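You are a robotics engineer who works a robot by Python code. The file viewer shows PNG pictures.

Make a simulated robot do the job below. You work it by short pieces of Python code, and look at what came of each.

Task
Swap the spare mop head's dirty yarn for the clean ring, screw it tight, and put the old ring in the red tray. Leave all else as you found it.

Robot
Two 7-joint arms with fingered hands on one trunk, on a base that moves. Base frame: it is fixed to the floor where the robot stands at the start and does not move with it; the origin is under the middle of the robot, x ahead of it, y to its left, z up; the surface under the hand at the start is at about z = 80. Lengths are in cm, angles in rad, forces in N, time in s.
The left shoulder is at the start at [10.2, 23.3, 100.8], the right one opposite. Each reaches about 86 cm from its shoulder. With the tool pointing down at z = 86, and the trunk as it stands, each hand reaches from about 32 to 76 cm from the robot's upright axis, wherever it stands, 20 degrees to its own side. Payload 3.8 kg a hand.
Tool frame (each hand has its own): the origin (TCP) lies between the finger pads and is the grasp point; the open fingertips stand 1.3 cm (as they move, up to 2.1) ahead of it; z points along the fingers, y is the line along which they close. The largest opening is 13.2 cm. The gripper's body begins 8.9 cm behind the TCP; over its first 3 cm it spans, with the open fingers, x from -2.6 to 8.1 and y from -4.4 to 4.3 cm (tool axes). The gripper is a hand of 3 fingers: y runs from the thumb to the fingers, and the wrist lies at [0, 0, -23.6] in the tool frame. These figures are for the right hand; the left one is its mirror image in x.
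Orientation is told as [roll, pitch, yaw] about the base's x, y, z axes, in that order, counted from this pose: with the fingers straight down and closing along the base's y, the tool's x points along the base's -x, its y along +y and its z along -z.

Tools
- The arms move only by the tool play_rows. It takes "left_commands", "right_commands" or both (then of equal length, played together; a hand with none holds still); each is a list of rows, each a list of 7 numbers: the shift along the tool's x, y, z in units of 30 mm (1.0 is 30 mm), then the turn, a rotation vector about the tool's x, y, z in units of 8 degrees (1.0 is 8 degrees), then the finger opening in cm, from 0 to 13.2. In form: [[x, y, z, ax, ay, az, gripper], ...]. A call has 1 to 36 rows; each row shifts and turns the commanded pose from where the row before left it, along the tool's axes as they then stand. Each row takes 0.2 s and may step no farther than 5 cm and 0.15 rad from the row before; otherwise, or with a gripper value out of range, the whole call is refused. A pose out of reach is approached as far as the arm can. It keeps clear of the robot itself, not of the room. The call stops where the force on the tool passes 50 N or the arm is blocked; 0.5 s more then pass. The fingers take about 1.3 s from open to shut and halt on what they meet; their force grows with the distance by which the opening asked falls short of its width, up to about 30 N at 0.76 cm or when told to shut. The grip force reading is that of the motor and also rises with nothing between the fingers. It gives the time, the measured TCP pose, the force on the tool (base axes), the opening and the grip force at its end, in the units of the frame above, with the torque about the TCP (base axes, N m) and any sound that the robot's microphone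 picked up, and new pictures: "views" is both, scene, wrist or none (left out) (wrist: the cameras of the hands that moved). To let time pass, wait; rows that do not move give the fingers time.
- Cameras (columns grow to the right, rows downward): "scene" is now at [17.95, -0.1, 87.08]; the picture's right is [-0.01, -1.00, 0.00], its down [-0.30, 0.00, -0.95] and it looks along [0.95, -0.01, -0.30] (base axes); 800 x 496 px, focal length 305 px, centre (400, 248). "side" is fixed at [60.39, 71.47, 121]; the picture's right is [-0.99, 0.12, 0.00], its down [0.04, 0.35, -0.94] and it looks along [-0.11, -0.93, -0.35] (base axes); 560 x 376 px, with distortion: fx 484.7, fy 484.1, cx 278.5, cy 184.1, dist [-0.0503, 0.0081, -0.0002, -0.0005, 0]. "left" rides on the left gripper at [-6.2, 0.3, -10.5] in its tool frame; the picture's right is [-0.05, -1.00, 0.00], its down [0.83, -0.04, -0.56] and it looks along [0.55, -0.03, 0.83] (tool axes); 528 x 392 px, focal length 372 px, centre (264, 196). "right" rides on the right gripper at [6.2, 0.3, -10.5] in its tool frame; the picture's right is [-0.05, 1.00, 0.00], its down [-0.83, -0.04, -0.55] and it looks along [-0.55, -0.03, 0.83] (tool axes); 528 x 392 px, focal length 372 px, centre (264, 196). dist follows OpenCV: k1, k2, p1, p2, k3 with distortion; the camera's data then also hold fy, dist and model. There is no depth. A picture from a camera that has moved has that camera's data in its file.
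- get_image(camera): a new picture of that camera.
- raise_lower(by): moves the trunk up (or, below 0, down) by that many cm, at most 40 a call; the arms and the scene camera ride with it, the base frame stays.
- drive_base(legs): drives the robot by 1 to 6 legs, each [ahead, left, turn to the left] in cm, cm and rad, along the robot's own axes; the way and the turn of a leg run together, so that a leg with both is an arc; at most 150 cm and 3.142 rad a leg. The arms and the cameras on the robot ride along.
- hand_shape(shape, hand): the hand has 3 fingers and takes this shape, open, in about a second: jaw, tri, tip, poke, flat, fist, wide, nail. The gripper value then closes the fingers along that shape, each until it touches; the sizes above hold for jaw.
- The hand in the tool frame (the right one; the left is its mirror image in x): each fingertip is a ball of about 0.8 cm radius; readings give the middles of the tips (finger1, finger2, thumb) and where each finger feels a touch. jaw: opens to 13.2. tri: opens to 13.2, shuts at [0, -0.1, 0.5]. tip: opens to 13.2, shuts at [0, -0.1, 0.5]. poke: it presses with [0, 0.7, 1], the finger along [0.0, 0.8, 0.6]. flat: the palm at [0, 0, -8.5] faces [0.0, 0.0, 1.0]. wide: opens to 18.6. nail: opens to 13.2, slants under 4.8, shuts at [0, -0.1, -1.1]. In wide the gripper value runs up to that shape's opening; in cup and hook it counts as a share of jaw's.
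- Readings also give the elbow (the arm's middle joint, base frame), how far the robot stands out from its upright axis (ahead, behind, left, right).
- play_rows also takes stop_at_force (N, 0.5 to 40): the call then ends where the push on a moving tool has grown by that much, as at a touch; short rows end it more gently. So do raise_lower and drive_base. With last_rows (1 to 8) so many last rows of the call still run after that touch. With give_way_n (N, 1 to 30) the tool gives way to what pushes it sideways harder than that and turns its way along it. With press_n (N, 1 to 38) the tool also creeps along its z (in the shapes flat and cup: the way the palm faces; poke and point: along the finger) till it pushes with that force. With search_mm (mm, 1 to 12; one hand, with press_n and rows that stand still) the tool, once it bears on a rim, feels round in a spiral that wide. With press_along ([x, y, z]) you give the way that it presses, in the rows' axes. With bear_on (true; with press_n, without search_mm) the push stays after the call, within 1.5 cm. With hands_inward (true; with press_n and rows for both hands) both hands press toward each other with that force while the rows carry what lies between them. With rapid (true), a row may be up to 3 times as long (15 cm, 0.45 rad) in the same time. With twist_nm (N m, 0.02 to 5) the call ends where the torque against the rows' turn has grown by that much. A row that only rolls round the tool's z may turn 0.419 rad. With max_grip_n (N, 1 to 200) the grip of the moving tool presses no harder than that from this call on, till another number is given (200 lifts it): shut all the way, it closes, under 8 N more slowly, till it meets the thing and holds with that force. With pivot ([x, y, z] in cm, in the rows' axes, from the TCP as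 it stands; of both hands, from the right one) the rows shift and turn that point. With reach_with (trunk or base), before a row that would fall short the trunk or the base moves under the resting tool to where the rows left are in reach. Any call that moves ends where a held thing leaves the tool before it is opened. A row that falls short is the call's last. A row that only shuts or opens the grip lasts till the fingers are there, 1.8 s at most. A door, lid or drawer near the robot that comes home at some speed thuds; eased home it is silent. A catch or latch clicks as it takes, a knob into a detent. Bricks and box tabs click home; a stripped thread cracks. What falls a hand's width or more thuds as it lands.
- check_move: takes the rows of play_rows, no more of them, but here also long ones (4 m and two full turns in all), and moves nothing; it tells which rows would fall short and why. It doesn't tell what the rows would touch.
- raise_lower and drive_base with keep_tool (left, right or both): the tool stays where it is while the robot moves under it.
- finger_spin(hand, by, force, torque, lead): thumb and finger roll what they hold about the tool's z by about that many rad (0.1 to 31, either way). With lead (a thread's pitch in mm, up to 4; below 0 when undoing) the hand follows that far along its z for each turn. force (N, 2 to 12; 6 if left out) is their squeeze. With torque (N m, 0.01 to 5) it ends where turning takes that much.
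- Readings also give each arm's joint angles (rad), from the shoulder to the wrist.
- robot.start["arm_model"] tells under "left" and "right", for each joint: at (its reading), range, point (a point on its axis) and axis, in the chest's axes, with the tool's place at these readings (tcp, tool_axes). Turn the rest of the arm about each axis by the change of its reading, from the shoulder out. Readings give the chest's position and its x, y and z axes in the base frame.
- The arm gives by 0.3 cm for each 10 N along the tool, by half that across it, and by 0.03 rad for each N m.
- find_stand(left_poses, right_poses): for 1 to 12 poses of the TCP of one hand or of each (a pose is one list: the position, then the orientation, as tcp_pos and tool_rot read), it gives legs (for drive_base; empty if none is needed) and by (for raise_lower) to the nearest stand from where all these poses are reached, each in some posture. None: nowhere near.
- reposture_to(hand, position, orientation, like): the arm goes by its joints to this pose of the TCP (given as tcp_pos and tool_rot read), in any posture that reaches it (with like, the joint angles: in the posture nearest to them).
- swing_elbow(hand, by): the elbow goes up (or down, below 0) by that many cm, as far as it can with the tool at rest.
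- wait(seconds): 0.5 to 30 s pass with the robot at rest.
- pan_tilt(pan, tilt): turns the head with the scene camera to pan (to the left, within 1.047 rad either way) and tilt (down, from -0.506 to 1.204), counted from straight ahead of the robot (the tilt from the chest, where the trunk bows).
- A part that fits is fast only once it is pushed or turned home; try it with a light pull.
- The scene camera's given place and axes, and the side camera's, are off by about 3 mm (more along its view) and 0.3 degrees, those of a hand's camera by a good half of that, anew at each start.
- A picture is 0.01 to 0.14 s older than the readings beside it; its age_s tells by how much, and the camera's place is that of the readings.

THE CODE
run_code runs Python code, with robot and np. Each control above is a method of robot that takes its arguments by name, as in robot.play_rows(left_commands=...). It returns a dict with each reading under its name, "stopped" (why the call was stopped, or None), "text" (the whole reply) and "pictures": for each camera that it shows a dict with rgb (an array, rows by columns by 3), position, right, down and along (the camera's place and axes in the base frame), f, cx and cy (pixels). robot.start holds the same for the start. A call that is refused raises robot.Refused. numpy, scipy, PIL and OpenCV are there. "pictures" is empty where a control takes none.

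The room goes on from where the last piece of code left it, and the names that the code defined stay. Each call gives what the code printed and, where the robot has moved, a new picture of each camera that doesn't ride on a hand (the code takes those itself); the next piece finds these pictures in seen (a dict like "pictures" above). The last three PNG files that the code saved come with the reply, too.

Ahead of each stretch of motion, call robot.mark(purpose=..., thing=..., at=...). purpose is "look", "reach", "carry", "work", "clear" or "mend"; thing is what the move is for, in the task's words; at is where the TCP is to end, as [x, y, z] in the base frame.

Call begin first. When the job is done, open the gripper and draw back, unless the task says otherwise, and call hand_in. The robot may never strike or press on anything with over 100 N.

Request:
begin()

```text
The code runs in /workdir/runs/start0.
time: 0.0
left_tcp_pos: [54.19, 24.46, 99.04]
left_tool_rot: [-0.001, 0.0, 0.0]
left_force: [1.1, 0.7, 0.2]
left_moment: [0.0, 0.01, 0.0]
left_opening: 13.18
left_grasp_force: 0.0
left_shape: jaw
left_fingertips: [[-1.15, 7.37, 0.57], [1.18, 7.4, 0.54], [0.04, -7.46, 0.44]]
left_joint angles: [2.204, 1.244, -1.018, 1.518, -1.342, 2.011, -0.709]
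left_elbow: [34.66, 42.97, 109.61]
right_tcp_pos: [39.32, -19.7, 97.64]
right_tool_rot: [0.0, -0.004, 0.0]
right_force: [-0.2, 0.4, 0.6]
right_moment: [0.02, 0.04, 0.05]
right_opening: 13.19
right_grasp_force: 0.1
right_shape: jaw
right_fingertips: [[1.26, 7.37, 0.53], [-1.27, 7.35, 0.51], [0.01, -7.52, 0.4]]
right_joint angles: [2.056, 1.312, -0.71, 2.108, 2.072, -2.011, -0.141]
right_elbow: [33.04, -45.48, 107.35]
trunk travel left (down, up): [-30.0, 18.2]
robot x, y, heading: [-0.06, 0.3, -0.002]
stands out: [62.9, 28.9, 50.2, 52.7]
chest position: [5.6, -0.04, 100.08]
chest axes: [[0.8433, 0.0, -0.5375], [0.0, 1.0, 0.0], [0.5375, 0.0, 0.8433]]
head pan, tilt: [-0.01, 0.309]
at 0 s; pictures: scene, side
```

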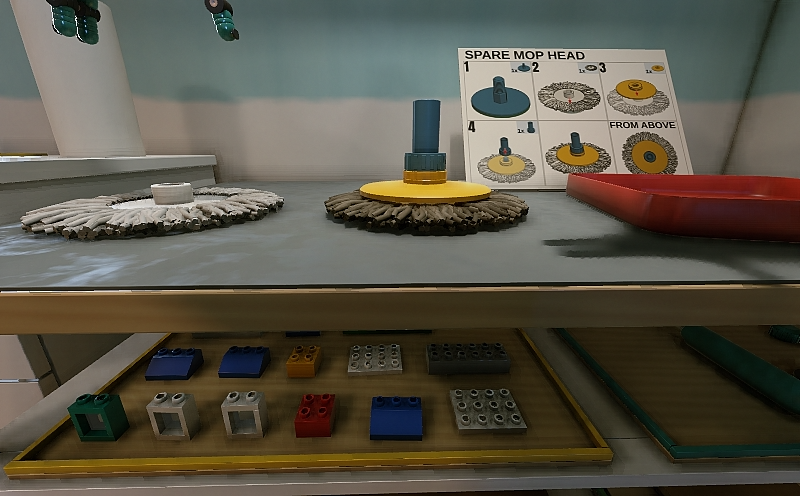

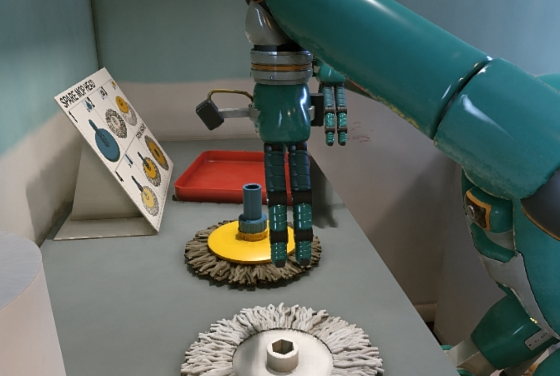

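```python
from PIL import Image
import numpy as np, cv2
print(robot.start.keys())
P={}
for c in ['scene','side','left','right']:
    r=robot.get_image(camera=c)
    p=r['pictures'][c]
    P[c]=p
    print(c,{k:v for k,v in p.items() if k!='rgb'})
def save(a,name,box=None,s=1):
    im=Image.fromarray(a)
    if box: im=im.crop(box)
    im=im.resize((int(im.width*s),int(im.height*s)),Image.LANCZOS)
    im.save(name)
save(P['scene']['rgb'],'card.png',(450,40,690,200),5)
save(P['left']['rgb'],'l.png',None,2)
save(P['right']['rgb'],'r.png',None,2)
print(robot.start['arm_model'])
```

```text
dict_keys(['stopped', 'text', 'time', 'left_tcp_pos', 'left_tool_rot', 'left_force', 'left_moment', 'left_opening', 'left_grasp_force', 'left_shape', 'left_fingertips', 'left_joint angles', 'left_elbow', 'right_tcp_pos', 'right_tool_rot', 'right_force', 'right_moment', 'right_opening', 'right_grasp_force', 'right_shape', 'right_fingertips', 'right_joint angles', 'right_elbow', 'trunk travel left (down, up)', 'robot x, y, heading', 'stands out', 'chest position', 'chest axes', 'head pan, tilt', 'pictures', 'arm_model'])
scene {'position': array([17.95, -0.1 , 87.08]), 'right': array([-0.0108, -0.9999,  0.    ]), 'down': array([-0.304 ,  0.0033, -0.9527]), 'along': array([ 0.9526, -0.0103, -0.3041]), 'f': 305.0, 'cx': 400.0, 'cy': 248.0, 'age_s': 0.027}
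side {'position': array([ 60.39,  71.47, 121.  ]), 'right': array([-0.9925,  0.1221,  0.    ]), 'down': array([ 0.0429,  0.3491, -0.9361]), 'along': array([-0.1143, -0.9291, -0.3517]), 'f': 484.7, 'cx': 278.5, 'cy': 184.1, 'fy': 484.1, 'dist': array([-0.0503,  0.0081, -0.0002, -0.0005,  0.    ]), 'model': 'radial', 'age_s': 0.083}
left {'position': array([ 60.44,  24.68, 109.61]), 'right': array([ 0.0516, -0.9986,  0.0014]), 'down': array([-0.8297, -0.042 ,  0.5566]), 'along': array([-0.5558, -0.0299, -0.8308]), 'f': 372.2, 'cx': 264.0, 'cy': 196.0, 'age_s': 0.044}
right {'position': array([ 32.98, -19.33, 108.31]), 'right': array([ 5.130e-02,  9.987e-01, -3.000e-04]), 'down': array([ 0.83  , -0.0425,  0.5561]), 'along': array([ 0.5554, -0.0287, -0.8311]), 'f': 372.2, 'cx': 264.0, 'cy': 196.0, 'age_s': 0.044}
{'left': {'at': [2.20383, 1.2439, -1.01683, 1.51913, -1.34129, 2.00992, -0.70878], 'range': [[-1.15192, 2.96706], [-0.40143, 2.56563], [-2.56563, 2.56563], [0.03491, 2.51327], [-2.86234, 2.86234], [-2.00713, 2.00713], [-3.00197, 3.00197]], 'point': [[2.0, 17.39, 0.0], [3.64, 23.33, 3.1], [8.22, 29.82, 8.62], [19.61, 42.83, 23.42], [23.53, 38.38, 31.44], [28.95, 24.49, 45.12], [31.91, 24.48, 40.48]], 'axis': [[0.0, -0.9553, -0.2955], [-0.5917, -0.2382, 0.7702], [-0.4729, -0.6711, -0.5709], [0.8466, -0.1667, -0.5054], [-0.2681, 0.6867, -0.6757], [0.6402, 0.6511, 0.4077], [-0.5376, 0.0006, 0.8432]], 'slides': [False, False, False, False, False, False, False], 'tcp': [41.66, 24.47, 25.19], 'tool_axes': [[-0.8432, -0.0002, -0.5376], [0.0001, 1.0, -0.0006], [0.5376, -0.0006, -0.8432]]}, 'right': {'at': [2.05652, 1.31284, -0.71087, 2.10766, 2.07205, -2.0101, -0.1405], 'range': [[-1.15192, 2.96706], [-0.40143, 2.56563], [-2.56563, 2.56563], [0.03491, 2.51327], [-2.86234, 2.86234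], [-2.00713, 2.00713], [-3.00197, 3.00197]], 'point': [[2.0, -17.39, 0.0], [3.8, -23.41, 2.86], [8.33, -30.54, 7.57], [19.3, -45.4, 20.87], [19.53, -37.82, 27.35], [17.04, -19.67, 35.97], [20.01, -19.68, 31.34]], 'axis': [[0.0, -0.9553, 0.2955], [0.4668, -0.2613, -0.8449], [0.4682, -0.7375, 0.4868], [-0.8731, -0.3014, 0.3831], [-0.1227, 0.8965, 0.4256], [0.8333, -0.1398, 0.5349], [0.5401, -0.0008, -0.8416]], 'slides': [False, False, False, False, False, False, False], 'tcp': [29.81, -19.69, 16.07], 'tool_axes': [[-0.8416, -0.0002, -0.5401], [0.0003, 1.0, -0.0008], [0.5401, -0.0008, -0.8416]]}}
at 0 s; pictures: card.png, l.png, r.png
```

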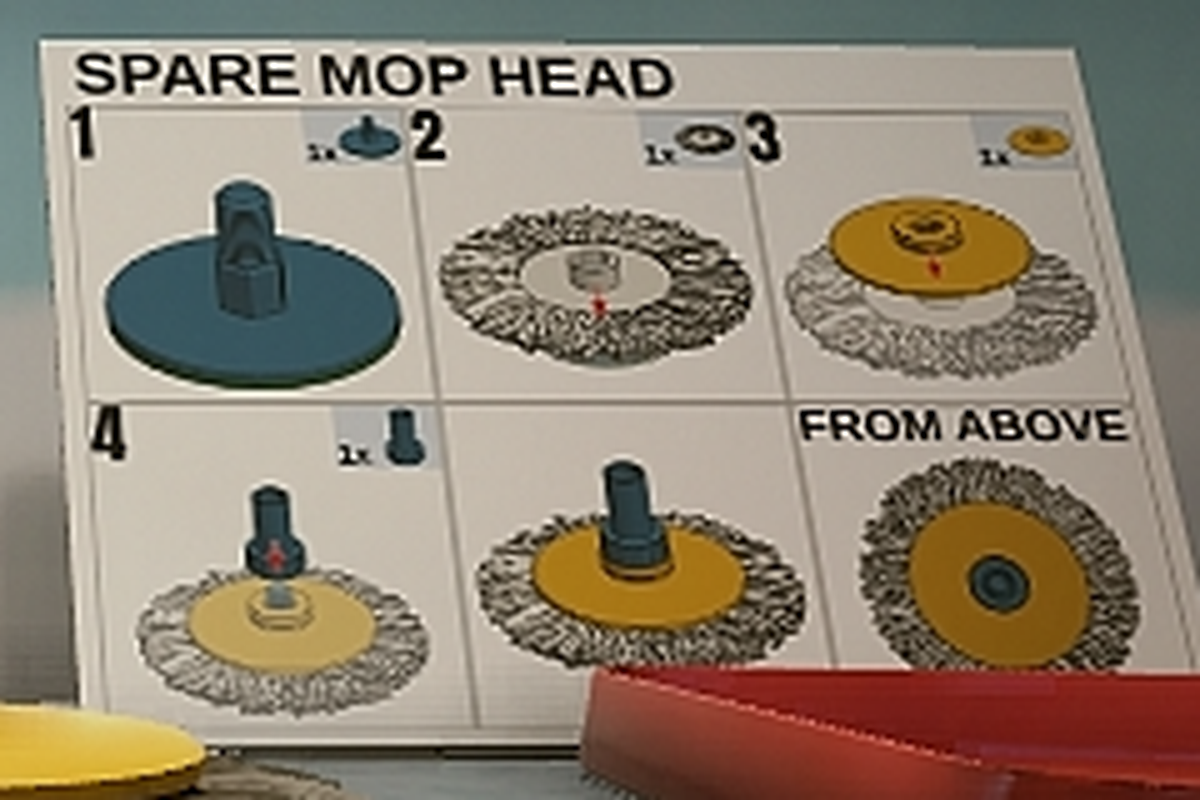

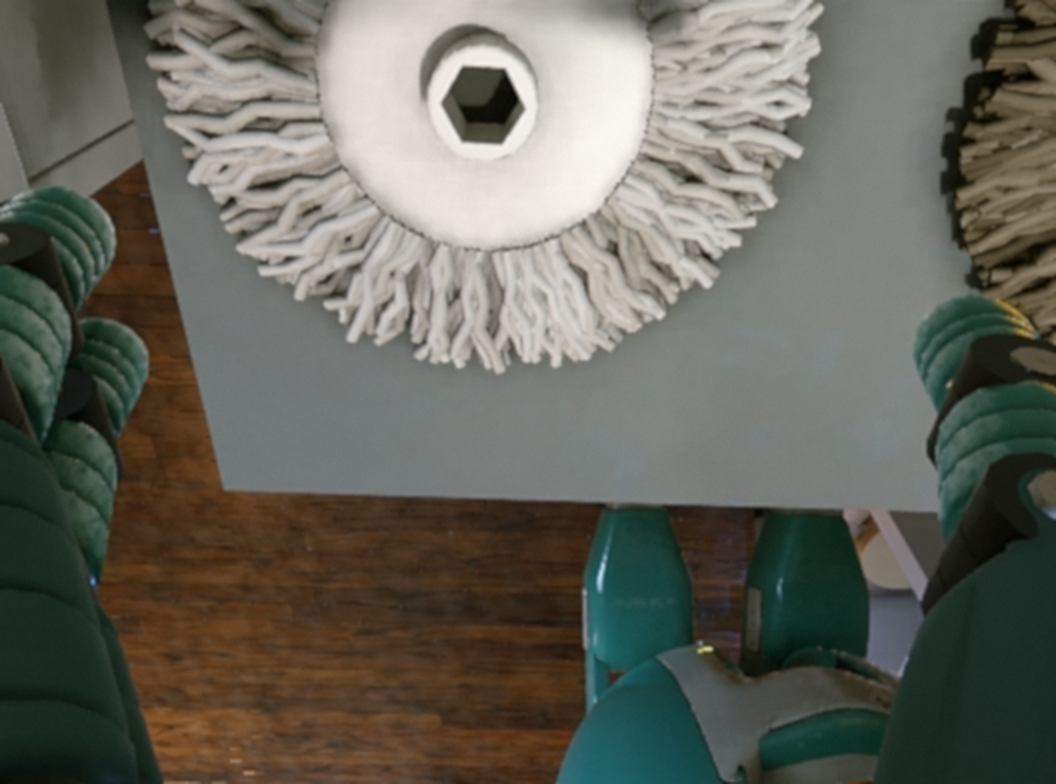

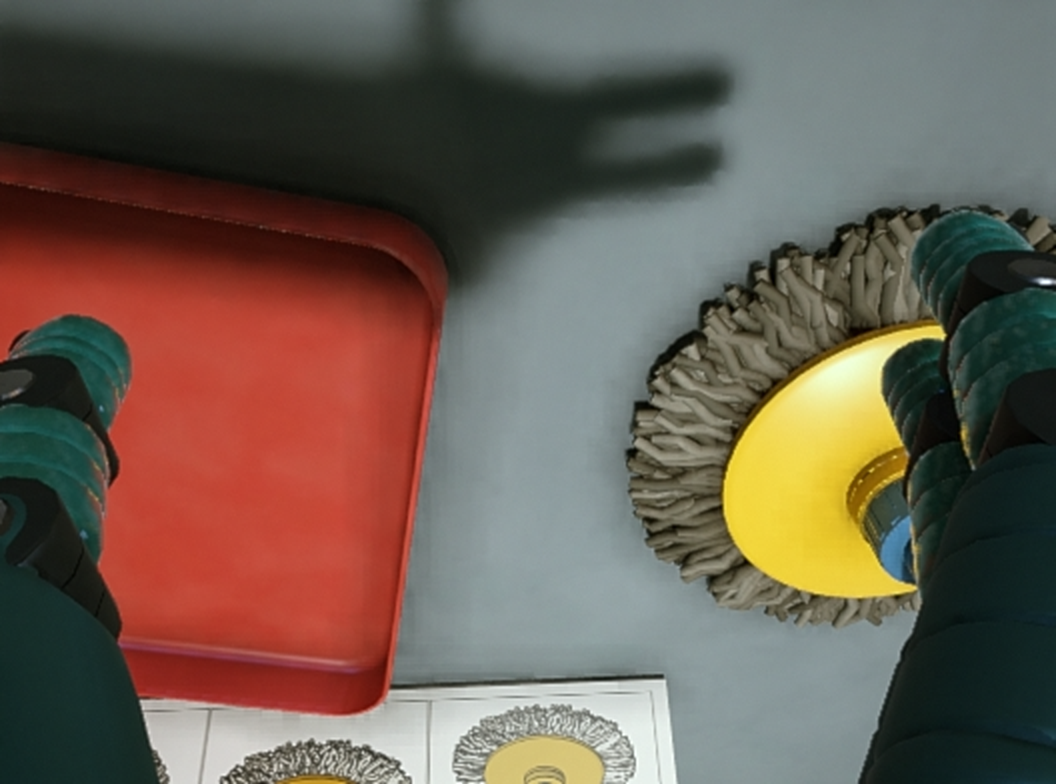

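```python
save(P['scene']['rgb'],'a.png',(310,85,550,245),5)
save(P['scene']['rgb'],'b.png',(10,150,300,260),4)
save(P['side']['rgb'],'c.png',(160,136,400,376),4)
```

```text
at 0 s; pictures: a.png, b.png, c.png
```

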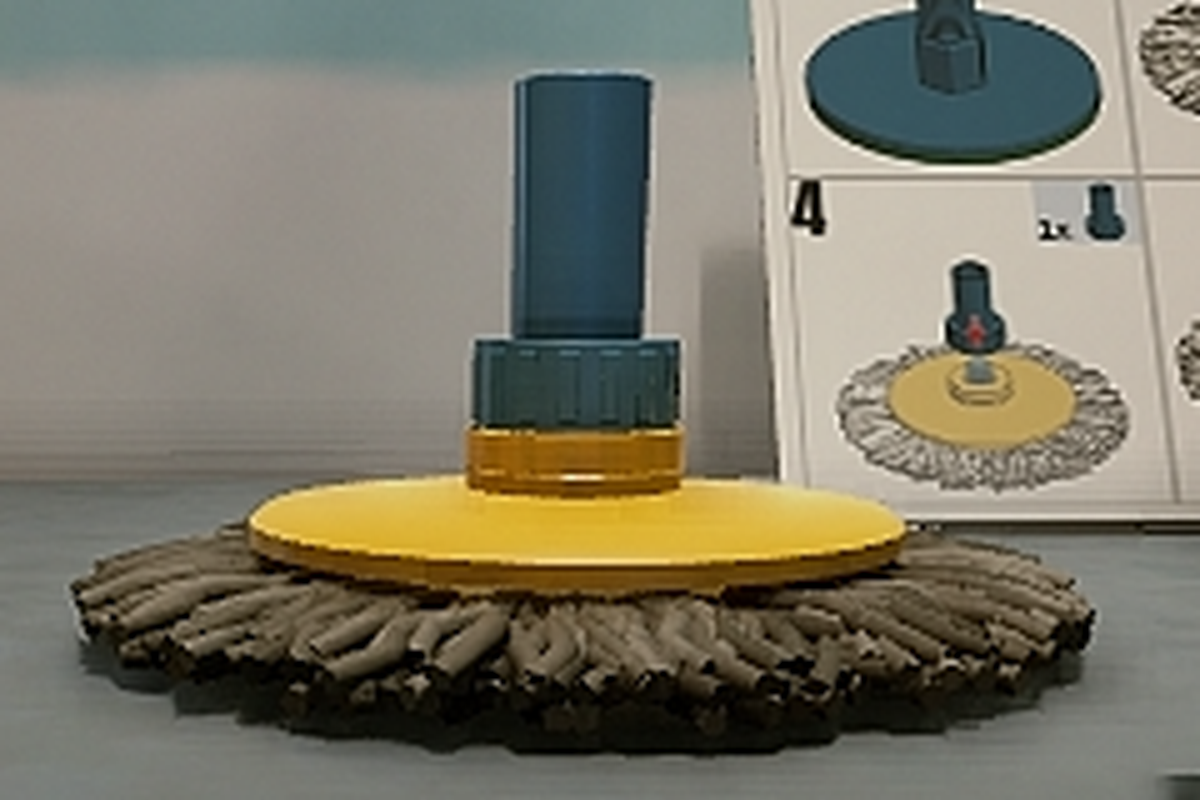

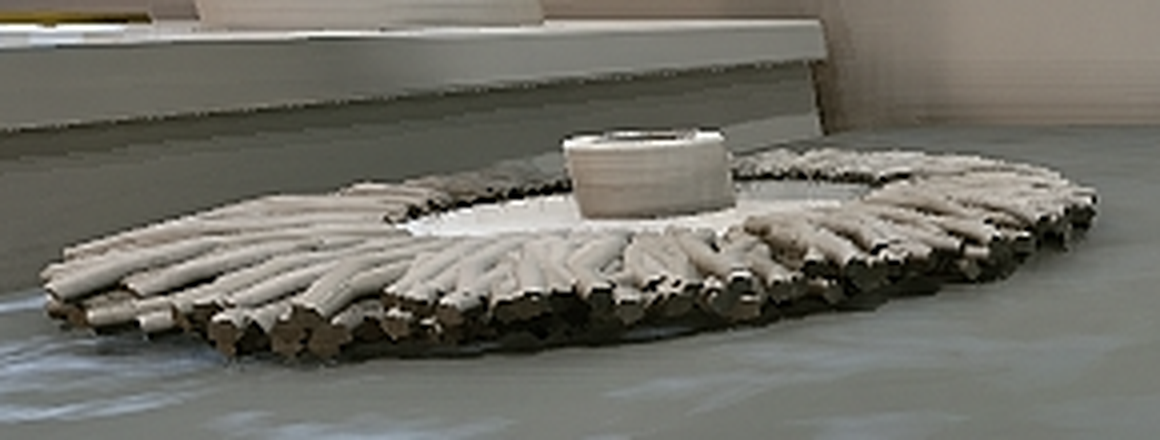

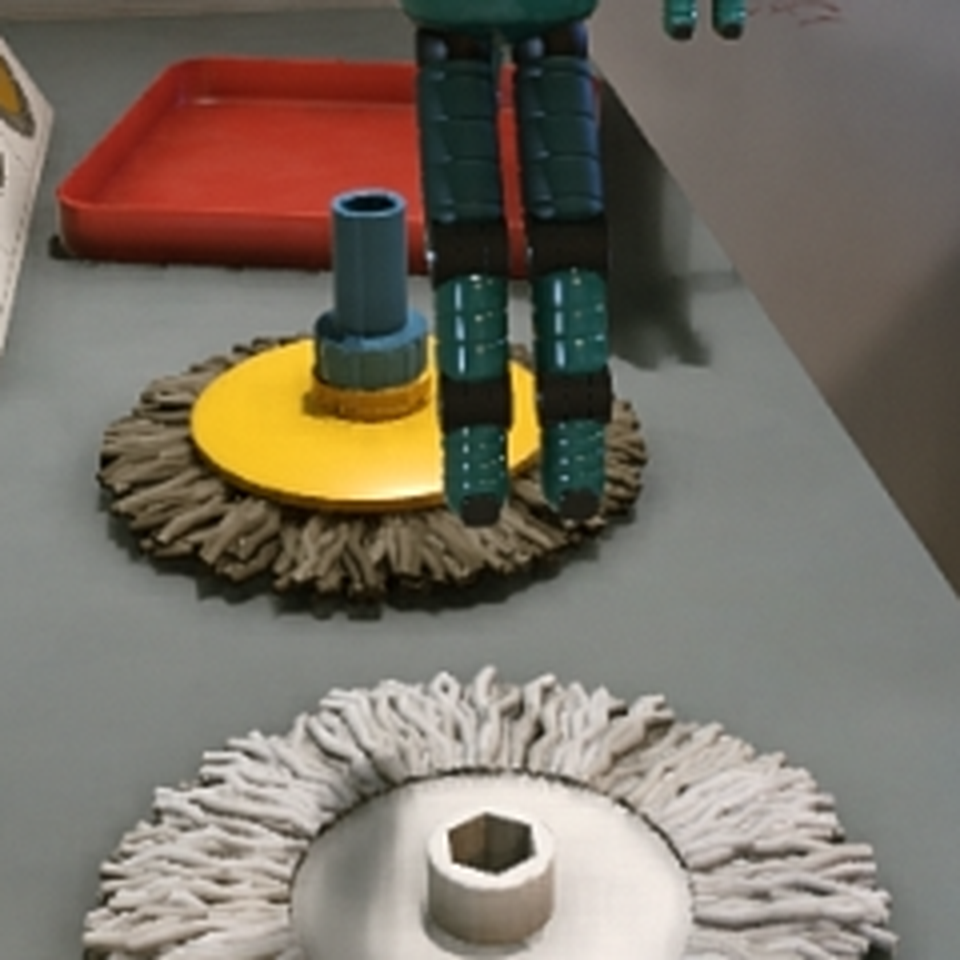

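```python
from scipy.spatial.transform import Rotation as Rot
def ray(p,u,v):
    fx=p['f']; fy=p.get('fy',fx)
    x=(u-p['cx'])/fx; y=(v-p['cy'])/fy
    if 'dist' in p and p['dist'] is not None:
        K=np.array([[fx,0,p['cx']],[0,fy,p['cy']],[0,0,1]])
        x,y=cv2.undistortPoints(np.array([[[u,v]]],float),K,np.array(p['dist'],float))[0,0]
    d=np.array(p['along'])+x*np.array(p['right'])+y*np.array(p['down'])
    return np.array(p['position'],float),d/np.linalg.norm(d)
def proj(p,X):
    X=np.atleast_2d(np.array(X,float))-p['position']
    c=np.stack([X@p['right'],X@p['down'],X@p['along']],1)
    x=c[:,0]/c[:,2]; y=c[:,1]/c[:,2]
    if 'dist' in p:
        k1,k2,p1,p2,k3=p['dist']; r2=x*x+y*y; f=1+k1*r2+k2*r2*r2+k3*r2**3
        x,y=x*f+2*p1*x*y+p2*(r2+2*x*x), y*f+p1*(r2+2*y*y)+2*p2*x*y
    return np.stack([p['cx']+p['f']*x,p['cy']+p.get('fy',p['f'])*y],1)
def tri(*rs):
    A=np.zeros((3,3));b=np.zeros(3)
    for o,d in rs:
        M=np.eye(3)-np.outer(d,d);A+=M;b+=M@o
    X=np.linalg.solve(A,b)
    return X,[round(float(np.linalg.norm(np.cross(X-o,d))),3) for o,d in rs]
def onz(p,u,v,z):
    o,d=ray(p,u,v); return o+d*(z-o[2])/d[2]
np.set_printoptions(precision=3,suppress=True)
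S,D,L,Rr=P['scene'],P['side'],P['left'],P['right']
print('socket top',tri(ray(S,310+583/5,85+78/5),ray(D,160+368/4,136+202/4)))
print('ring hub top',tri(ray(S,10+645/4,150+137/4),ray(D,160+490/4,136+842/4),ray(L,483/2,103/2)))
print('ring hub top',tri(ray(S,10+645/4,150+137/4),ray(L,483/2,103/2)))
print('ring hub top',tri(ray(D,160+490/4,136+842/4),ray(L,483/2,103/2)))
```

```text
socket top (array([55.587, -3.489, 92.42 ]), [0.016, 0.016])
ring hub top (array([54.353, 25.946, 83.388]), [0.178, 0.092, 0.179])
ring hub top (array([54.395, 25.99 , 83.327]), [0.167, 0.167])
ring hub top (array([54.403, 25.847, 83.386]), [0.104, 0.104])
at 0 s; pictures: none, as the robot has not moved
```

```python
C=np.array([55.587,-3.489])
def atcyl(p,u,v,c):
    # point on ray closest to the vertical axis through c
    o,d=ray(p,u,v); t=((c-o[:2])@d[:2])/(d[:2]@d[:2]); X=o+t*d
    return X, np.linalg.norm(X[:2]-c)
for n,(x,y) in dict(sockL=(516,82),sockR=(653,82),sockLb=(512,337),sockRb=(643,337),nutLt=(475,343),nutRt=(681,343),nutLb=(474,422),nutRb=(680,422),hubL=(467,432),hubR=(686,432),hubLb=(468,482),hubRb=(682,482),plL=(247,522),plR=(906,522),plLb=(250,548),yarnL=(73,600),yarnR=(1092,620)).items():
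    print(n,atcyl(S,310+x/5,85+y/5,C))
print()
for n,(x,y) in dict(sockL=(332,203),sockR=(405,203),nutLt=(315,325),nutRt=(427,325),nutLb=(316,368),hubL=(313,380),hubLb=(314,402),plL=(190,415),yarnL=(98,470),yarnR=(648,460)).items():
    print(n,atcyl(D,160+x/4,136+y/4,C))
C2=np.array([54.38,25.9])
print()
for n,(x,y) in dict(hubL=(563,143),hubR=(725,137),hubLb=(580,212),hubRb=(735,205)).items():
    print(n,atcyl(S,10+x/4,150+y/4,C2))
for n,(x,y) in dict(hubL=(427,850),hubR=(553,850),hubLb=(429,905),hubRb=(552,905),dL=(290,915),dR=(693,915)).items():
    print(n,atcyl(D,160+x/4,136+y/4,C2))
print('hex')
for x,y in [(461,66),(507,67),(524,103),(502,142),(462,141),(442,102)]:
    print(onz(L,x/2,y/2,83.39))
print('table')
for x,y in [(224,490),(930,511),(110,0)]:
    print(onz(L,x/2,y/2,80))
for u,v in [(0,291),(400,287),(800,284),(300,181),(215,182)]:
    print(onz(S,u,v,80))
print('tray')
print(tri(ray(Rr,378/2,708/2),ray(D,160+60/4,136+195/4)))
for x,y in [(0,143),(400,213),(446,280),(388,700),(360,714),(140,698)]:
    print(onz(Rr,x/2,y/2,83))
for x,y in [(60,195),(175,63),(200,58),(590,65),(80,207),(520,222)]:
    print(onz(D,160+x/4,136+y/4,83))
print('card')
for x,y in [(666,676),(390,688)]:
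    print(onz(Rr,x/2,y/2,80))
for u,v in [(159,235),(55,240),(172,163)]:
    print(onz(D,u,v,80))
print(tri(ray(S,458,48),ray(D,54,96)),tri(ray(S,665,49),ray(D,104,67)))
```

```text
sockL (array([55.662, -1.994, 92.362]), np.float64(1.4967668309566184))
sockR (array([55.381, -5.046, 92.327]), np.float64(1.5704561221193016))
sockLb (array([55.662, -1.972, 86.883]), np.float64(1.5191621586739685))
sockRb (array([55.384, -5.032, 86.884]), np.float64(1.5562300994177782))
nutLt (array([55.65 , -1.098, 86.747]), np.float64(2.3914797512646886))
nutRt (array([55.211, -5.904, 86.751]), np.float64(2.444010041442097))
nutLb (array([55.65 , -1.083, 84.937]), np.float64(2.4064619337288713))
nutRb (array([55.198, -5.961, 84.96 ]), np.float64(2.50212650461906))
hubL (array([55.643, -0.916, 84.705]), np.float64(2.573516431428923))
hubR (array([55.164, -6.109, 84.731]), np.float64(2.65361884220067))
hubLb (array([55.644, -0.944, 83.526]), np.float64(2.545279577256034))
hubRb (array([55.173, -6.069, 83.565]), np.float64(2.6129436323821844))
plL (array([54.644,  4.328, 82.693]), np.float64(7.873381730569973))
plR (array([ 53.287, -10.967,  82.835]), np.float64(7.823838789330918))
plLb (array([54.659,  4.283, 82.076]), np.float64(7.826973180525962))
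yarnL (array([52.827,  8.161, 81.147]), np.float64(11.972655011160262))
yarnR (array([ 50.787, -14.462,  81.015]), np.float64(11.977212063316784))

sockL (array([57.075, -3.555, 92.403]), np.float64(1.4896183513446684))
sockR (array([54.065, -3.36 , 92.336]), np.float64(1.5278323766697512))
nutLt (array([57.936, -3.566, 86.906]), np.float64(2.350366133916157))
nutRt (array([53.206, -3.26 , 86.783]), np.float64(2.3915679114661668))
nutLb (array([57.953, -3.566, 84.891]), np.float64(2.3668068870560544))
hubL (array([58.097, -3.566, 84.33 ]), np.float64(2.5112852497345397))
hubLb (array([58.086, -3.566, 83.279]), np.float64(2.4997399164997396))
plL (array([63.374, -3.178, 83.175]), np.float64(7.792872462666017))
yarnL (array([67.333, -2.385, 81.212]), np.float64(11.797565754260178))
yarnR (array([43.962, -0.848, 80.986]), np.float64(11.920872530601754))

hubL (array([53.07 , 27.563, 83.317]), np.float64(2.116967535262898))
hubR (array([55.314, 24.481, 83.248]), np.float64(1.6985833797515848))
hubLb (array([53.072, 27.561, 81.371]), np.float64(2.1146338993427483))
hubRb (array([55.262, 24.566, 81.22 ]), np.float64(1.5996793235393338))
hubL (array([56.142, 25.736, 83.217]), np.float64(1.7694944352423156))
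hubR (array([52.498, 26.228, 83.249]), np.float64(1.9102041637350986))
hubLb (array([56.101, 25.739, 81.193]), np.float64(1.7283483783975417))
hubRb (array([52.496, 26.229, 81.23 ]), np.float64(1.912840705275231))
dL (array([60.202, 25.876, 81.367]), np.float64(5.821558313529631))
dR (array([48.534, 27.475, 81.499]), np.float64(6.05405195228861))
hex
[55.631 26.592 83.39 ]
[55.678 25.086 83.39 ]
[54.58  24.474 83.39 ]
[53.254 25.172 83.39 ]
[53.217 26.554 83.39 ]
[54.471 27.228 83.39 ]
table
[33.642 39.225 80.   ]
[34.046  1.67  80.   ]
[56.547 39.238 80.   ]
[32.87  20.918 80.   ]
[33.139 -0.264 80.   ]
[ 33.291 -22.557  80.   ]
[94.331 23.556 80.   ]
[92.04  42.946 80.   ]
tray
(array([ 70.731, -29.779,  83.44 ]), [0.138, 0.138])
[ 38.988 -37.321  83.   ]
[ 42.083 -24.32   83.   ]
[ 44.736 -22.991  83.   ]
[ 70.429 -29.19   83.   ]
[ 71.679 -31.009  83.   ]
[ 69.53  -43.143  83.   ]
[ 70.952 -31.317  83.   ]
[ 65.131 -56.213  83.   ]
[ 63.455 -57.196  83.   ]
[ 37.265 -52.29   83.   ]
[ 69.719 -29.289  83.   ]
[ 46.146 -24.136  83.   ]
card
[ 73.299 -12.917  80.   ]
[ 73.637 -30.04   80.   ]
[ 72.742 -12.489  80.   ]
[ 91.804 -12.594  80.   ]
[ 73.894 -56.646  80.   ]
(array([ 87.789, -12.425, 106.616]), [0.062, 0.062]) (array([ 88.327, -54.348, 106.494]), [0.158, 0.158])
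at 0 s; pictures: none, as the robot has not moved
```

```python
from scipy.spatial.transform import Slerp
from scipy.interpolate import CubicSpline
R0=np.diag([-1.,1,-1])
def Rm(rpy): return Rot.from_euler('xyz',rpy).as_matrix()@R0
def rpy(R): return Rot.from_matrix(R@R0).as_euler('xyz')
st=dict(robot.start)
def upd(r,show=True):
    global st
    for k,v in r.items():
        if k not in('pictures',): st[k]=v
    if show: print(r['text'])
    return r
def pose(h): return np.array(st[h+'_tcp_pos'],float),Rm(st[h+'_tool_rot'])
def rows_from(p0,Ra,ps,Rs,gs):
    rows=[];p=np.array(p0,float);R=Ra
    for q,Q,g in zip(ps,Rs,gs):
        d=R.T@(q-p)/3.0
        w=Rot.from_matrix(R.T@Q).as_rotvec()/np.radians(8)
        rows.append([float(x) for x in (*d,*w,g)]);p=q;R=Q
    return rows
def ease(n,a=0.25):
    t=(np.arange(n)+0.5)/n
    v=np.minimum(1,np.minimum(t,1-t)/a)**0.8
    return np.cumsum(v)/v.sum()
def smooth_poly(pts,r=3.0):
    # polyline with rounded corners -> dense points
    pts=[np.array(p,float) for p in pts]; out=[pts[0]]
    for i in range(1,len(pts)-1):
        a,b,c=pts[i-1],pts[i],pts[i+1]
        la,lc=np.linalg.norm(b-a),np.linalg.norm(c-b)
        ri=r[i-1] if hasattr(r,'__len__') else r
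        ra=min(ri,la*(0.95 if i==1 else .5)); rc=min(ri,lc*(0.95 if i==len(pts)-2 else .5))
        s=b+(a-b)/la*ra; e=b+(c-b)/lc*rc
        for t in np.linspace(0,1,15): out.append((1-t)**2*s+2*t*(1-t)*b+t*t*e)
    out.append(pts[-1]); return np.array(out)
def plan(h,pts,e1,n,g=None,e0=None,r=3.0,rot_span=(0,1),g_span=(0,1),g0=None,p0=None,a=0.25):
    """path through pts, euler angles blended (yaw unwrapped) from e0 to e1"""
    if p0 is None: p0=np.array(st[h+'_tcp_pos'],float)
    if e0 is None: e0=np.array(st[h+'_tool_rot'],float)
    e0=np.array(e0,float); e1=np.array(e1,float)
    dp=smooth_poly([p0]+list(pts),r)
    s=np.r_[0,np.cumsum(np.linalg.norm(np.diff(dp,axis=0),axis=1))]+np.arange(len(dp))*1e-9
    u=ease(n,a)
    ps=[np.array([np.interp(x*s[-1],s,dp[:,k]) for k in range(3)]) for x in u]
    i0,i1=int(round(rot_span[0]*n)),int(round(rot_span[1]*n))
    ur=np.r_[np.zeros(i0),ease(i1-i0,0.15),np.ones(n-i1)]
    Rs=[Rm(e0+(e1-e0)*x) for x in ur]
    if g0 is None: g0=G[h]
    if g is None: g=g0
    t=np.clip(((np.arange(n)+1)/n-g_span[0])/(g_span[1]-g_span[0]),0,1)
    gs=g0+(g-g0)*t
    rows=rows_from(p0,Rm(e0),ps,Rs,gs)
    A=np.array(rows)
    ms,mr=np.linalg.norm(A[:,:3],axis=1).max()*3,np.linalg.norm(A[:,3:6],axis=1).max()*np.radians(8)
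    if ms>5 or mr>0.15: print('TOO LONG',h,ms,mr)
    return rows
G={'left':13.2,'right':13.2}
def play(left=None,right=None,show=True,**kw):
    a={}
    if left is not None: a['left_commands']=left
    if right is not None: a['right_commands']=right
    r=robot.play_rows(**a,**kw)
    if left is not None: G['left']=left[-1][6]
    if right is not None: G['right']=right[-1][6]
    return upd(r,show)
rr=plan('right',[[55.6,-3.5,97],[55.6,-3.5,87.2]],[0,0,-2.6],24,g=7.5,r=4)
# left: tilted 48 deg about its x, fingers low, wrist toward 120 deg
ang=np.radians(120); dirv=np.array([np.cos(ang),np.sin(ang),0])
eL=np.array([-np.radians(48),0,np.radians(30)])
print(Rm(eL))
ll=plan('left',[np.r_[C,85.5]+6.3*dirv],eL,24,g=0)
r=robot.check_move(left_commands=ll,right_commands=rr); print(r)
```

```text
[[-0.866 -0.335  0.372]
 [-0.5    0.579 -0.644]
 [ 0.    -0.743 -0.669]]
{'stopped': None, 'text': 'every row is in reach\nleft fingertips at the last pose, as now bent (base frame): [[51.2, 6.5, 79.6], [49.1, 5.3, 79.6], [55.1, -2.6, 90.8]]\nright fingertips at the last pose, as now bent (base frame): [[60.4, -9.2, 86.7], [58.3, -10.5, 86.7], [51.7, 2.9, 86.8]]', 'every row is in reach': '', 'left fingertips at the last pose, as now bent (base frame)': [[51.2, 6.5, 79.6], [49.1, 5.3, 79.6], [55.1, -2.6, 90.8]], 'right fingertips at the last pose, as now bent (base frame)': [[60.4, -9.2, 86.7], [58.3, -10.5, 86.7], [51.7, 2.9, 86.8]], 'pictures': {}}
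at 0 s; pictures: scene, side
```

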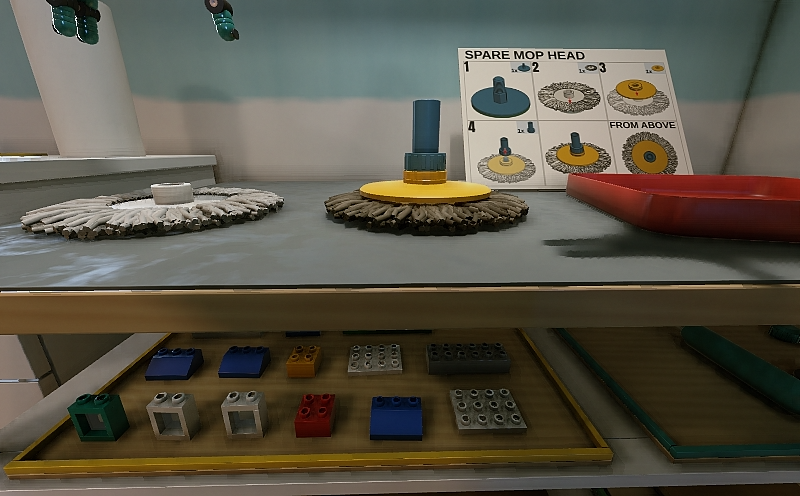

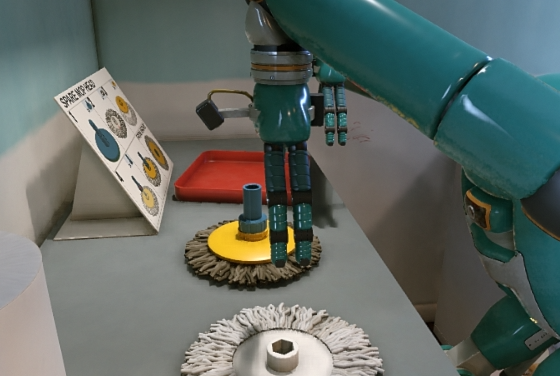

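```python
from scipy.optimize import least_squares
AM=robot.start['arm_model']
def fk(h,q):
    m=AM[h]; R=np.eye(3); t=np.zeros(3); pts=[]
    for i in range(7):
        pts.append(R@np.array(m['point'][i])+t)
        a=np.array(m['axis'][i]);a/=np.linalg.norm(a);p=np.array(m['point'][i])
        Ri=Rot.from_rotvec(a*(q[i]-m['at'][i])).as_matrix()
        t=R@(p-Ri@p)+t; R=R@Ri
    Cx=np.array(st['chest axes']).T; cp=np.array(st['chest position'])
    return Cx@(R@np.array(m['tcp'])+t)+cp, Cx@R@np.array(m['tool_axes']).T, [Cx@p+cp for p in pts]
def ik(h,p,R,q0):
    rg=np.array(AM[h]['range']); q0=np.clip(q0,rg[:,0]+1e-3,rg[:,1]-1e-3)
    def f(q):
        P_,R_,_=fk(h,q)
        return np.r_[P_-p,20*Rot.from_matrix(R_@R.T).as_rotvec(),0.2*(q-q0)]
    s=least_squares(f,q0,bounds=(rg[:,0],rg[:,1])); return s.x,np.linalg.norm(s.fun[:6])
for h in('left','right'):
    print(fk(h,st[h+'_joint angles'])[:2])
q=np.array(st['right_joint angles'])
for t in np.linspace(0,1,6)[1:]:
    q,e=ik('right',np.array([39.3,-19.7,97.6])*(1-t)+t*np.array([55.6,-3.5,87.2]),Rm([0,0,0]),q)
print(q,e,fk('right',q)[2][3])
q=np.array(st['left_joint angles'])
for t in np.linspace(0,1,6)[1:]:
    q,e=ik('left',np.array([54.2,24.5,99])*(1-t)+t*(np.r_[C,85]+6.3*dirv),Rm(eL*t),q)
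print(q,e,fk('left',q)[2][3])
def chk(h,p,e):
    p0,Ra=pose(h); 
    rows=rows_from(p0,Ra,[np.array(p,float)],[Rm(e)],[5])
    print(h,p,e,robot.check_move(**{h+'_commands':rows})['text'].split('\n')[:-1])
chk('right',[38.5,-15,82.3],[0,0,0]); chk('right',[53.5,-40.5,84],[0,0,0]); chk('left',[55.6,-3.5,85.5],[0,0,0]); chk('left',[55.6,-3.5,94],[0,0,0])
chk('left',[70.5,12,83.5],[0,0,0]);chk('left',[41,11,83.5],[0,0,0]);chk('right',[55.6,-3.5,97],[0,0,0])
```

```text
(array([54.281, 24.489, 98.911]), array([[-1.   , -0.002, -0.001],
       [-0.002,  1.   ,  0.001],
       [ 0.001,  0.001, -1.   ]]))
(array([ 39.365, -19.726,  97.604]), array([[-1.   , -0.002,  0.003],
       [-0.002,  1.   , -0.001],
       [-0.003, -0.001, -1.   ]]))
[ 2.09   0.721 -1.037  1.442  1.576 -1.85  -0.382] 0.0009200790363206795 [ 42.178 -28.945 102.627]
[ 1.643  1.193 -0.906  2.173 -1.873  0.919  0.368] 0.0030504975276005263 [34.052 45.188 96.57 ]
right [38.5, -15, 82.3] [0, 0, 0] ['every row is in reach']
right [53.5, -40.5, 84] [0, 0, 0] ['every row is in reach']
left [55.6, -3.5, 85.5] [0, 0, 0] ['every row is in reach']
left [55.6, -3.5, 94] [0, 0, 0] ['every row is in reach']
left [70.5, 12, 83.5] [0, 0, 0] ['every row is in reach']
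left [41, 11, 83.5] [0, 0, 0] ['every row is in reach']
right [55.6, -3.5, 97] [0, 0, 0] ['every row is in reach']
at 0 s; pictures: scene, side
```

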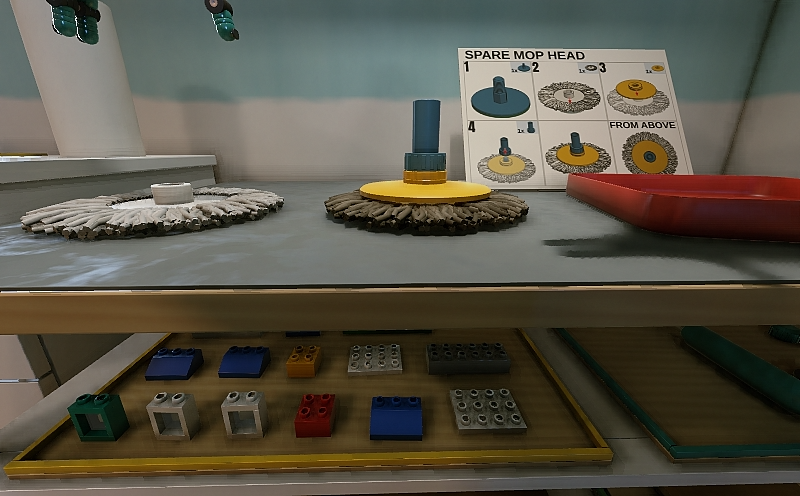

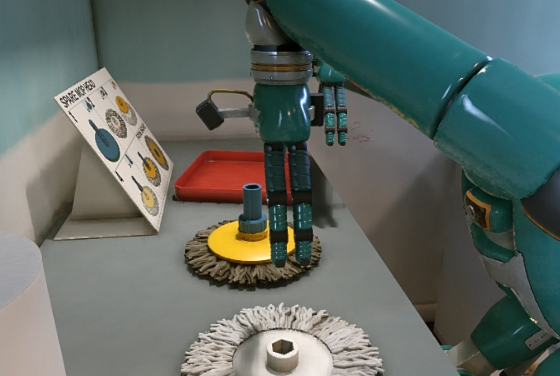

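```python
rr=plan('right',[[55.6,-3.5,98],[55.6,-3.5,90.0]],[0,0,-3.0],28,g=6.6,r=4,g_span=(0.1,0.7),rot_span=(0,0.9))
ll=plan('left',[np.r_[C,87.0]+9.0*dirv],eL,28,g=0,g_span=(0,0.5))
print(robot.check_move(left_commands=ll,right_commands=rr)['text'])
robot.mark(purpose='reach',thing="mop head's screw socket",at=[55.6,-3.5,87.3])
r=play(ll,rr,views='both')
def show(r,names,s=2):
    for n in names: save(r['pictures'][n]['rgb'],n+'.png',None,s)
show(r,['left','right'])
save(r['pictures']['scene']['rgb'],'a.png',(290,45,550,245),4)
```

```text
every row is in reach
left fingertips at the last pose, as now bent (base frame): [[49.8, 8.9, 81.1], [47.7, 7.7, 81.1], [53.7, -0.3, 92.3]]
right fingertips at the last pose, as now bent (base frame): [[57.8, -10.6, 89.5], [55.4, -11.0, 89.5], [54.5, 4.0, 89.6]]
time: 6.0
left_tcp_pos: [51.06, 4.14, 86.96]
left_tool_rot: [-0.835, 0.001, 0.522]
left_force: [0.0, 0.6, -0.1]
left_moment: [-0.01, 0.0, -0.03]
left_opening: 0.03
left_grasp_force: 29.9
left_shape: jaw
left_fingertips: [[-1.17, -0.03, 0.31], [1.15, 0.02, 0.32], [0.02, 0.14, 0.02]]
left_joint angles: [1.852, 1.368, -1.121, 2.238, -1.752, 0.775, 0.384]
left_elbow: [31.94, 47.25, 102.29]
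right_tcp_pos: [55.54, -3.4, 90.09]
right_tool_rot: [0.003, -0.005, -3.002]
right_force: [-0.2, 0.4, 0.2]
right_moment: [-0.01, 0.01, 0.02]
right_opening: 6.58
right_grasp_force: 0.1
right_shape: jaw
right_fingertips: [[1.17, 4.07, 0.46], [-1.19, 4.16, 0.52], [0.03, -4.19, 0.5]]
right_joint angles: [2.449, 0.801, -1.539, 1.401, 1.944, -1.58, 2.541]
right_elbow: [40.07, -28.51, 112.19]
left joints allow a turn about the tool's z of: [3.491, -2.618]
right joints allow a turn about the tool's z of: [0.524, -5.585]
trunk travel left (down, up): [-30.0, 18.2]
robot x, y, heading: [-0.06, 0.3, -0.002]
stands out: [64.5, 29.0, 53.8, 35.7]
chest position: [5.62, -0.02, 100.02]
chest axes: [[0.8418, 0.0, -0.5397], [0.0, 1.0, -0.0001], [0.5397, 0.0, 0.8418]]
head pan, tilt: [-0.01, 0.309]
at 6 s; pictures: scene, side, left.png, right.png, a.png
```

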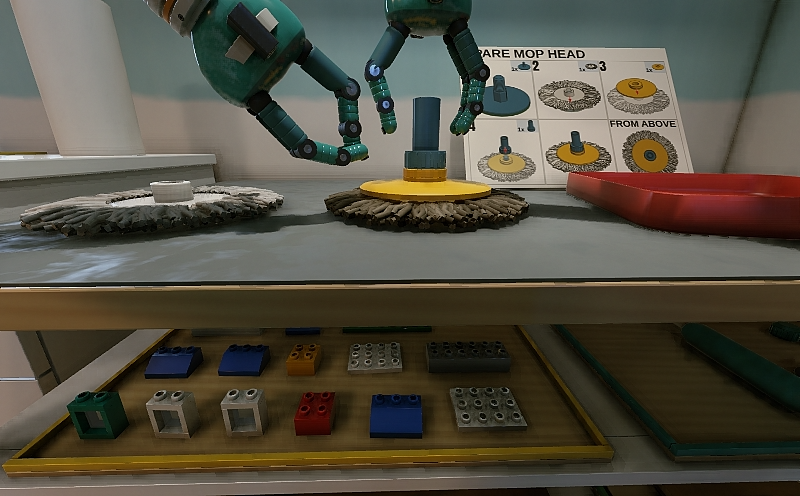

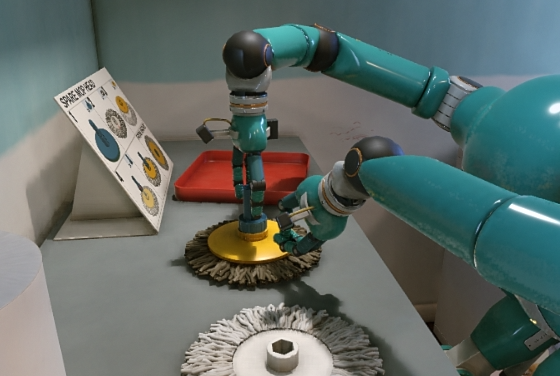

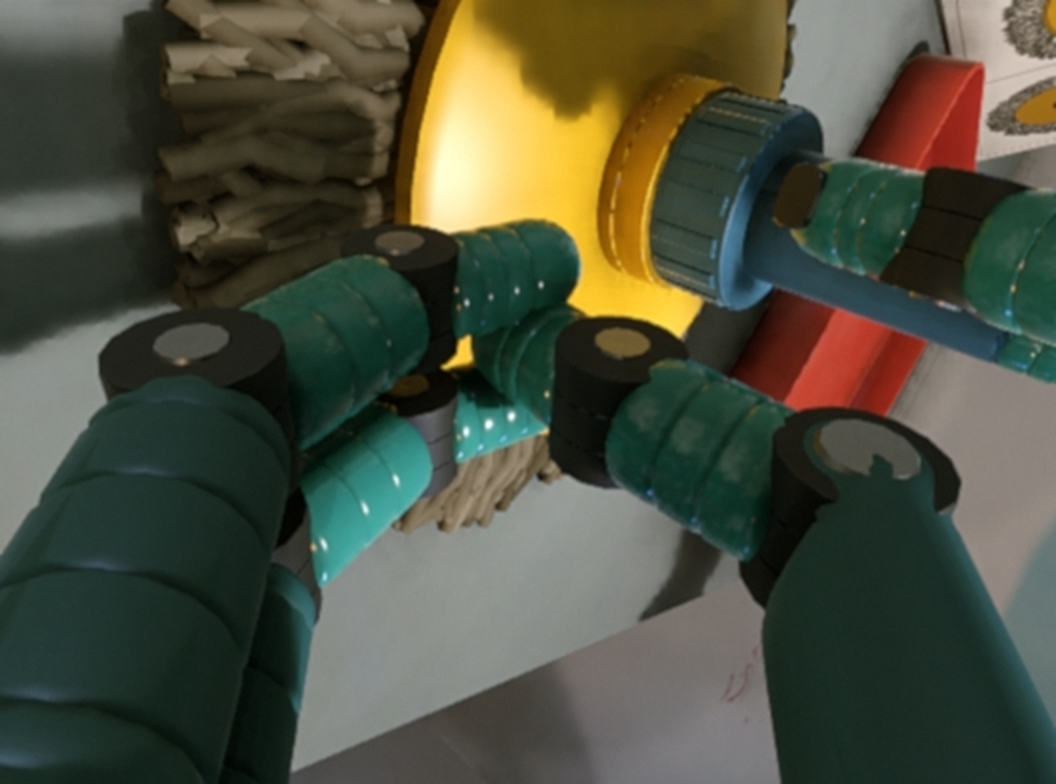

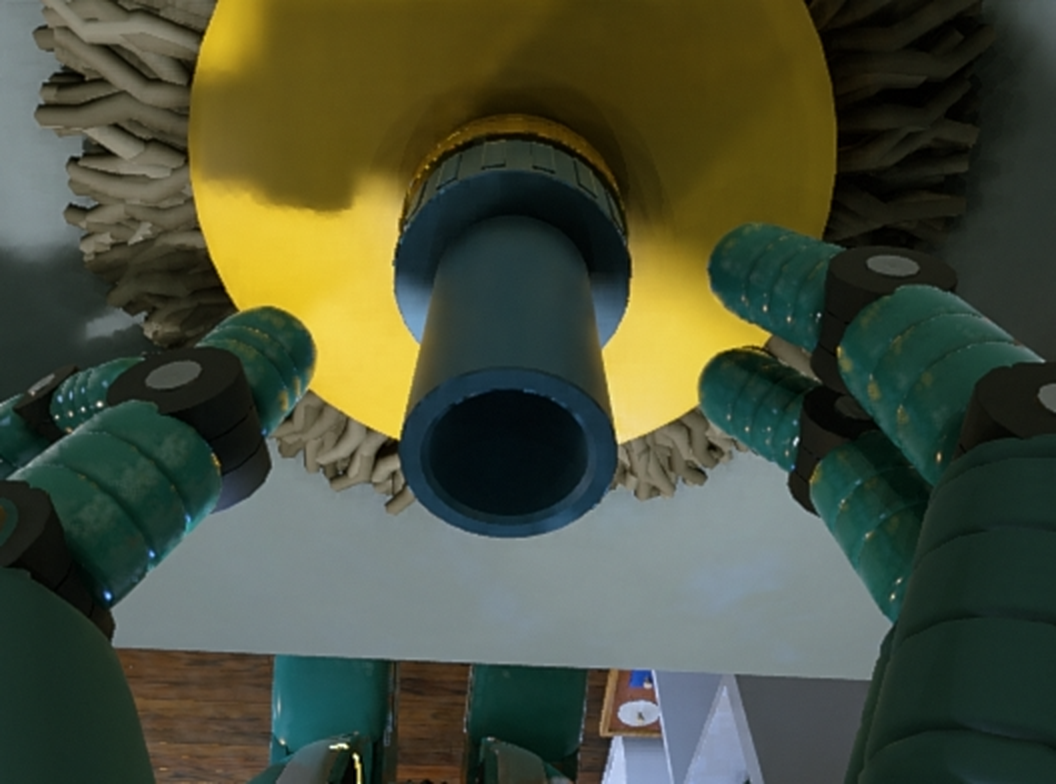

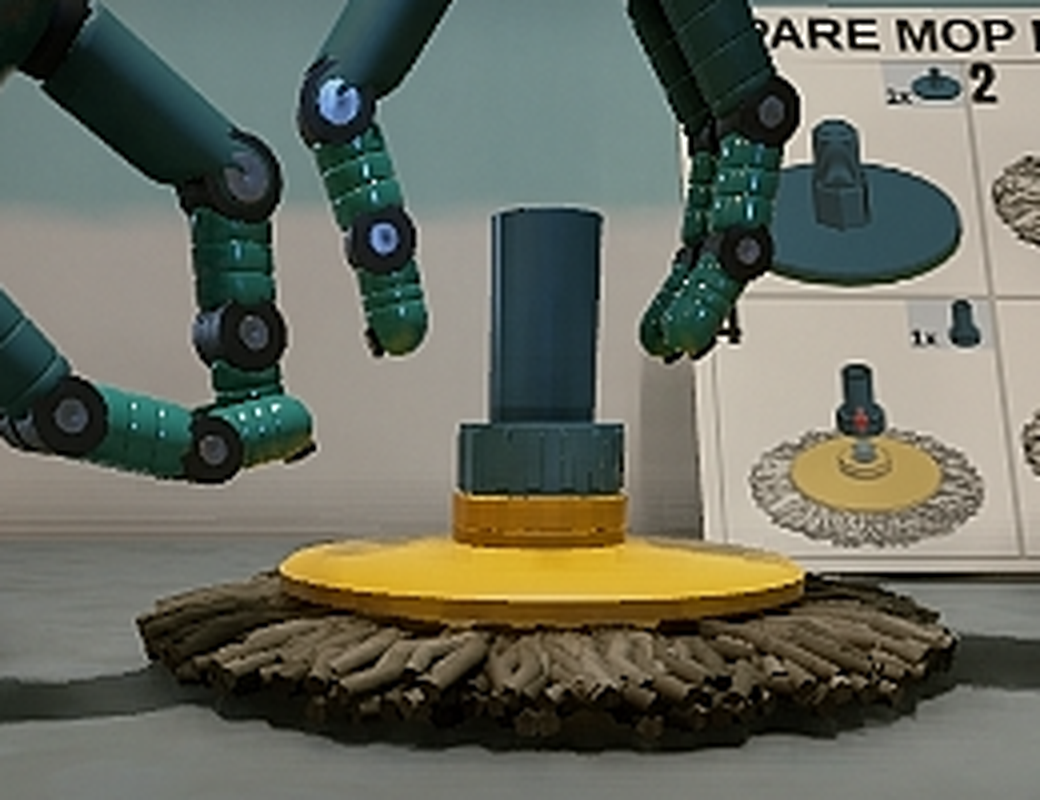

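```python
P1=r['pictures']
def tool_pt(h,p,u,v,x):
    o,d=ray(p,u,v); t,R=pose(h); o=R.T@(o-t); d=R.T@d
    return o+d*(x-o[0])/d[0]
for n,(u,v,x) in dict(f2=(400,241,-2.1),f1=(191,343,-2.1),t2=(622,343,-.95),t1=(867,448,-1.0)).items():
    print('L',n,tool_pt('left',P1['left'],u/2,v/2,x))
for n,(u,v,x) in dict(t2=(172,374,.95),f2=(892,265,2.1)).items():
    print('R',n,tool_pt('right',P1['right'],u/2,v/2,x))
for n,(u,v,x) in dict(t1=(337,100,-1),t2=(382,238,-.95),f1=(770,110,-2.1),f2=(748,250,-2.1)).items():
    print('Rs',n,tool_pt('right',P1['scene'],290+u/4,45+v/4,x))
def fitc(p,uv,z,s=2,o=(0,0)):
    X=np.array([onz(p,o[0]+u/s,o[1]+v/s,z)[:2] for u,v in uv])
    A=np.c_[2*X,np.ones(len(X))]; c=np.linalg.lstsq(A,(X**2).sum(1),rcond=None)[0]
    rad=np.sqrt(c[2]+c[0]**2+c[1]**2)
    return c[:2],round(rad,3),np.round(np.abs(np.linalg.norm(X-c[:2],axis=1)-rad).max(),3)
for z in (92.3,92.4,92.5):
    print(z,fitc(P1['right'],[(400,455),(618,455),(508,537),(510,367),(430,512),(588,511),(432,393),(588,394)],z))
for z in (86.8,86.9):
    print(z,fitc(P1['right'],[(394,270),(631,272),(515,168),(420,208),(607,208),(413,335),(612,335)],z))
print(fitc(P1['right'],[(190,140),(835,130),(212,15),(808,10),(232,295),(370,433),(650,430),(822,235)],82.7))
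print({k:v for k,v in P1['scene'].items() if k!='rgb'})
```

```text
L f2 [-2.1    1.88  -0.568]
L f1 [-2.1    3.678 -3.653]
L t2 [-0.95  -1.385 -1.179]
L t1 [-1.    -4.091 -3.536]
R t2 [ 0.95  -4.96  -1.737]
R f2 [ 2.1    4.738 -1.743]
Rs t1 [-1.    -5.767 -4.75 ]
Rs t2 [-0.95  -4.646 -1.504]
Rs f1 [-2.1    5.606 -4.615]
Rs f2 [-2.1    5.252 -1.216]
92.3 (array([55.073, -3.141]), np.float64(1.553), np.float64(0.022))
92.4 (array([55.155, -3.137]), np.float64(1.535), np.float64(0.022))
92.5 (array([55.236, -3.132]), np.float64(1.516), np.float64(0.021))
86.8 (array([55.158, -3.111]), np.float64(2.412), np.float64(0.033))
86.9 (array([55.206, -3.108]), np.float64(2.394), np.float64(0.032))
(array([55.045, -3.06 ]), np.float64(7.877), np.float64(0.157))
{'position': array([17.94, -0.1 , 86.85]), 'right': array([-0.011, -1.   ,  0.   ]), 'down': array([-0.304,  0.003, -0.953]), 'along': array([ 0.953, -0.01 , -0.304]), 'f': 305.0, 'cx': 400.0, 'cy': 248.0, 'age_s': 0.046}
at 6 s; pictures: none, as the robot has not moved
```

```python
from PIL import ImageDraw
def tips(h):
    t,R=pose(h); return np.array([t+R@np.array(x) for x in st[h+'_fingertips']])
def overlay(p,name,box,s,balls=(),circles=(),pts=(),polys=()):
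    im=Image.fromarray(p['rgb'])
    if box is None: box=(0,0,im.width,im.height)
    im=im.crop(box); im=im.resize((int(im.width*s),int(im.height*s)),Image.BICUBIC); d=ImageDraw.Draw(im)
    f=lambda X:[tuple(x) for x in (proj(p,X)-np.array(box[:2]))*s]
    th=np.linspace(0,2*np.pi,73)
    for b in balls:
        v=b-p['position']; v/=np.linalg.norm(v); e1=np.cross(v,[0.3,0.2,1]); e1/=np.linalg.norm(e1); e2=np.cross(v,e1)
        d.line(f(b+0.8*(np.outer(np.cos(th),e1)+np.outer(np.sin(th),e2))),fill=(255,0,255))
    for (x,y,z,rad) in circles:
        d.line(f(np.c_[x+rad*np.cos(th),y+rad*np.sin(th),np.full(73,z)]),fill=(255,0,0))
    for q in pts:
        u,v=f(q)[0]; d.ellipse((u-2,v-2,u+2,v+2),fill=(255,0,0))
    for q in polys: d.line(f(q),fill=(0,255,0))
    im.save(name)
c=(55.17,-3.12)
cir=[(*c,92.4,1.53),(*c,86.85,2.4),(*c,82.7,7.85)]
B=list(tips('right'))+list(tips('left'))
overlay(P1['right'],'a.png',None,2,B[:3],cir)
overlay(P1['scene'],'b.png',(330,70,510,210),6,B,cir)
overlay(P1['left'],'c.png',None,2,B,cir)
```

```text
at 6 s; pictures: a.png, b.png, c.png
```

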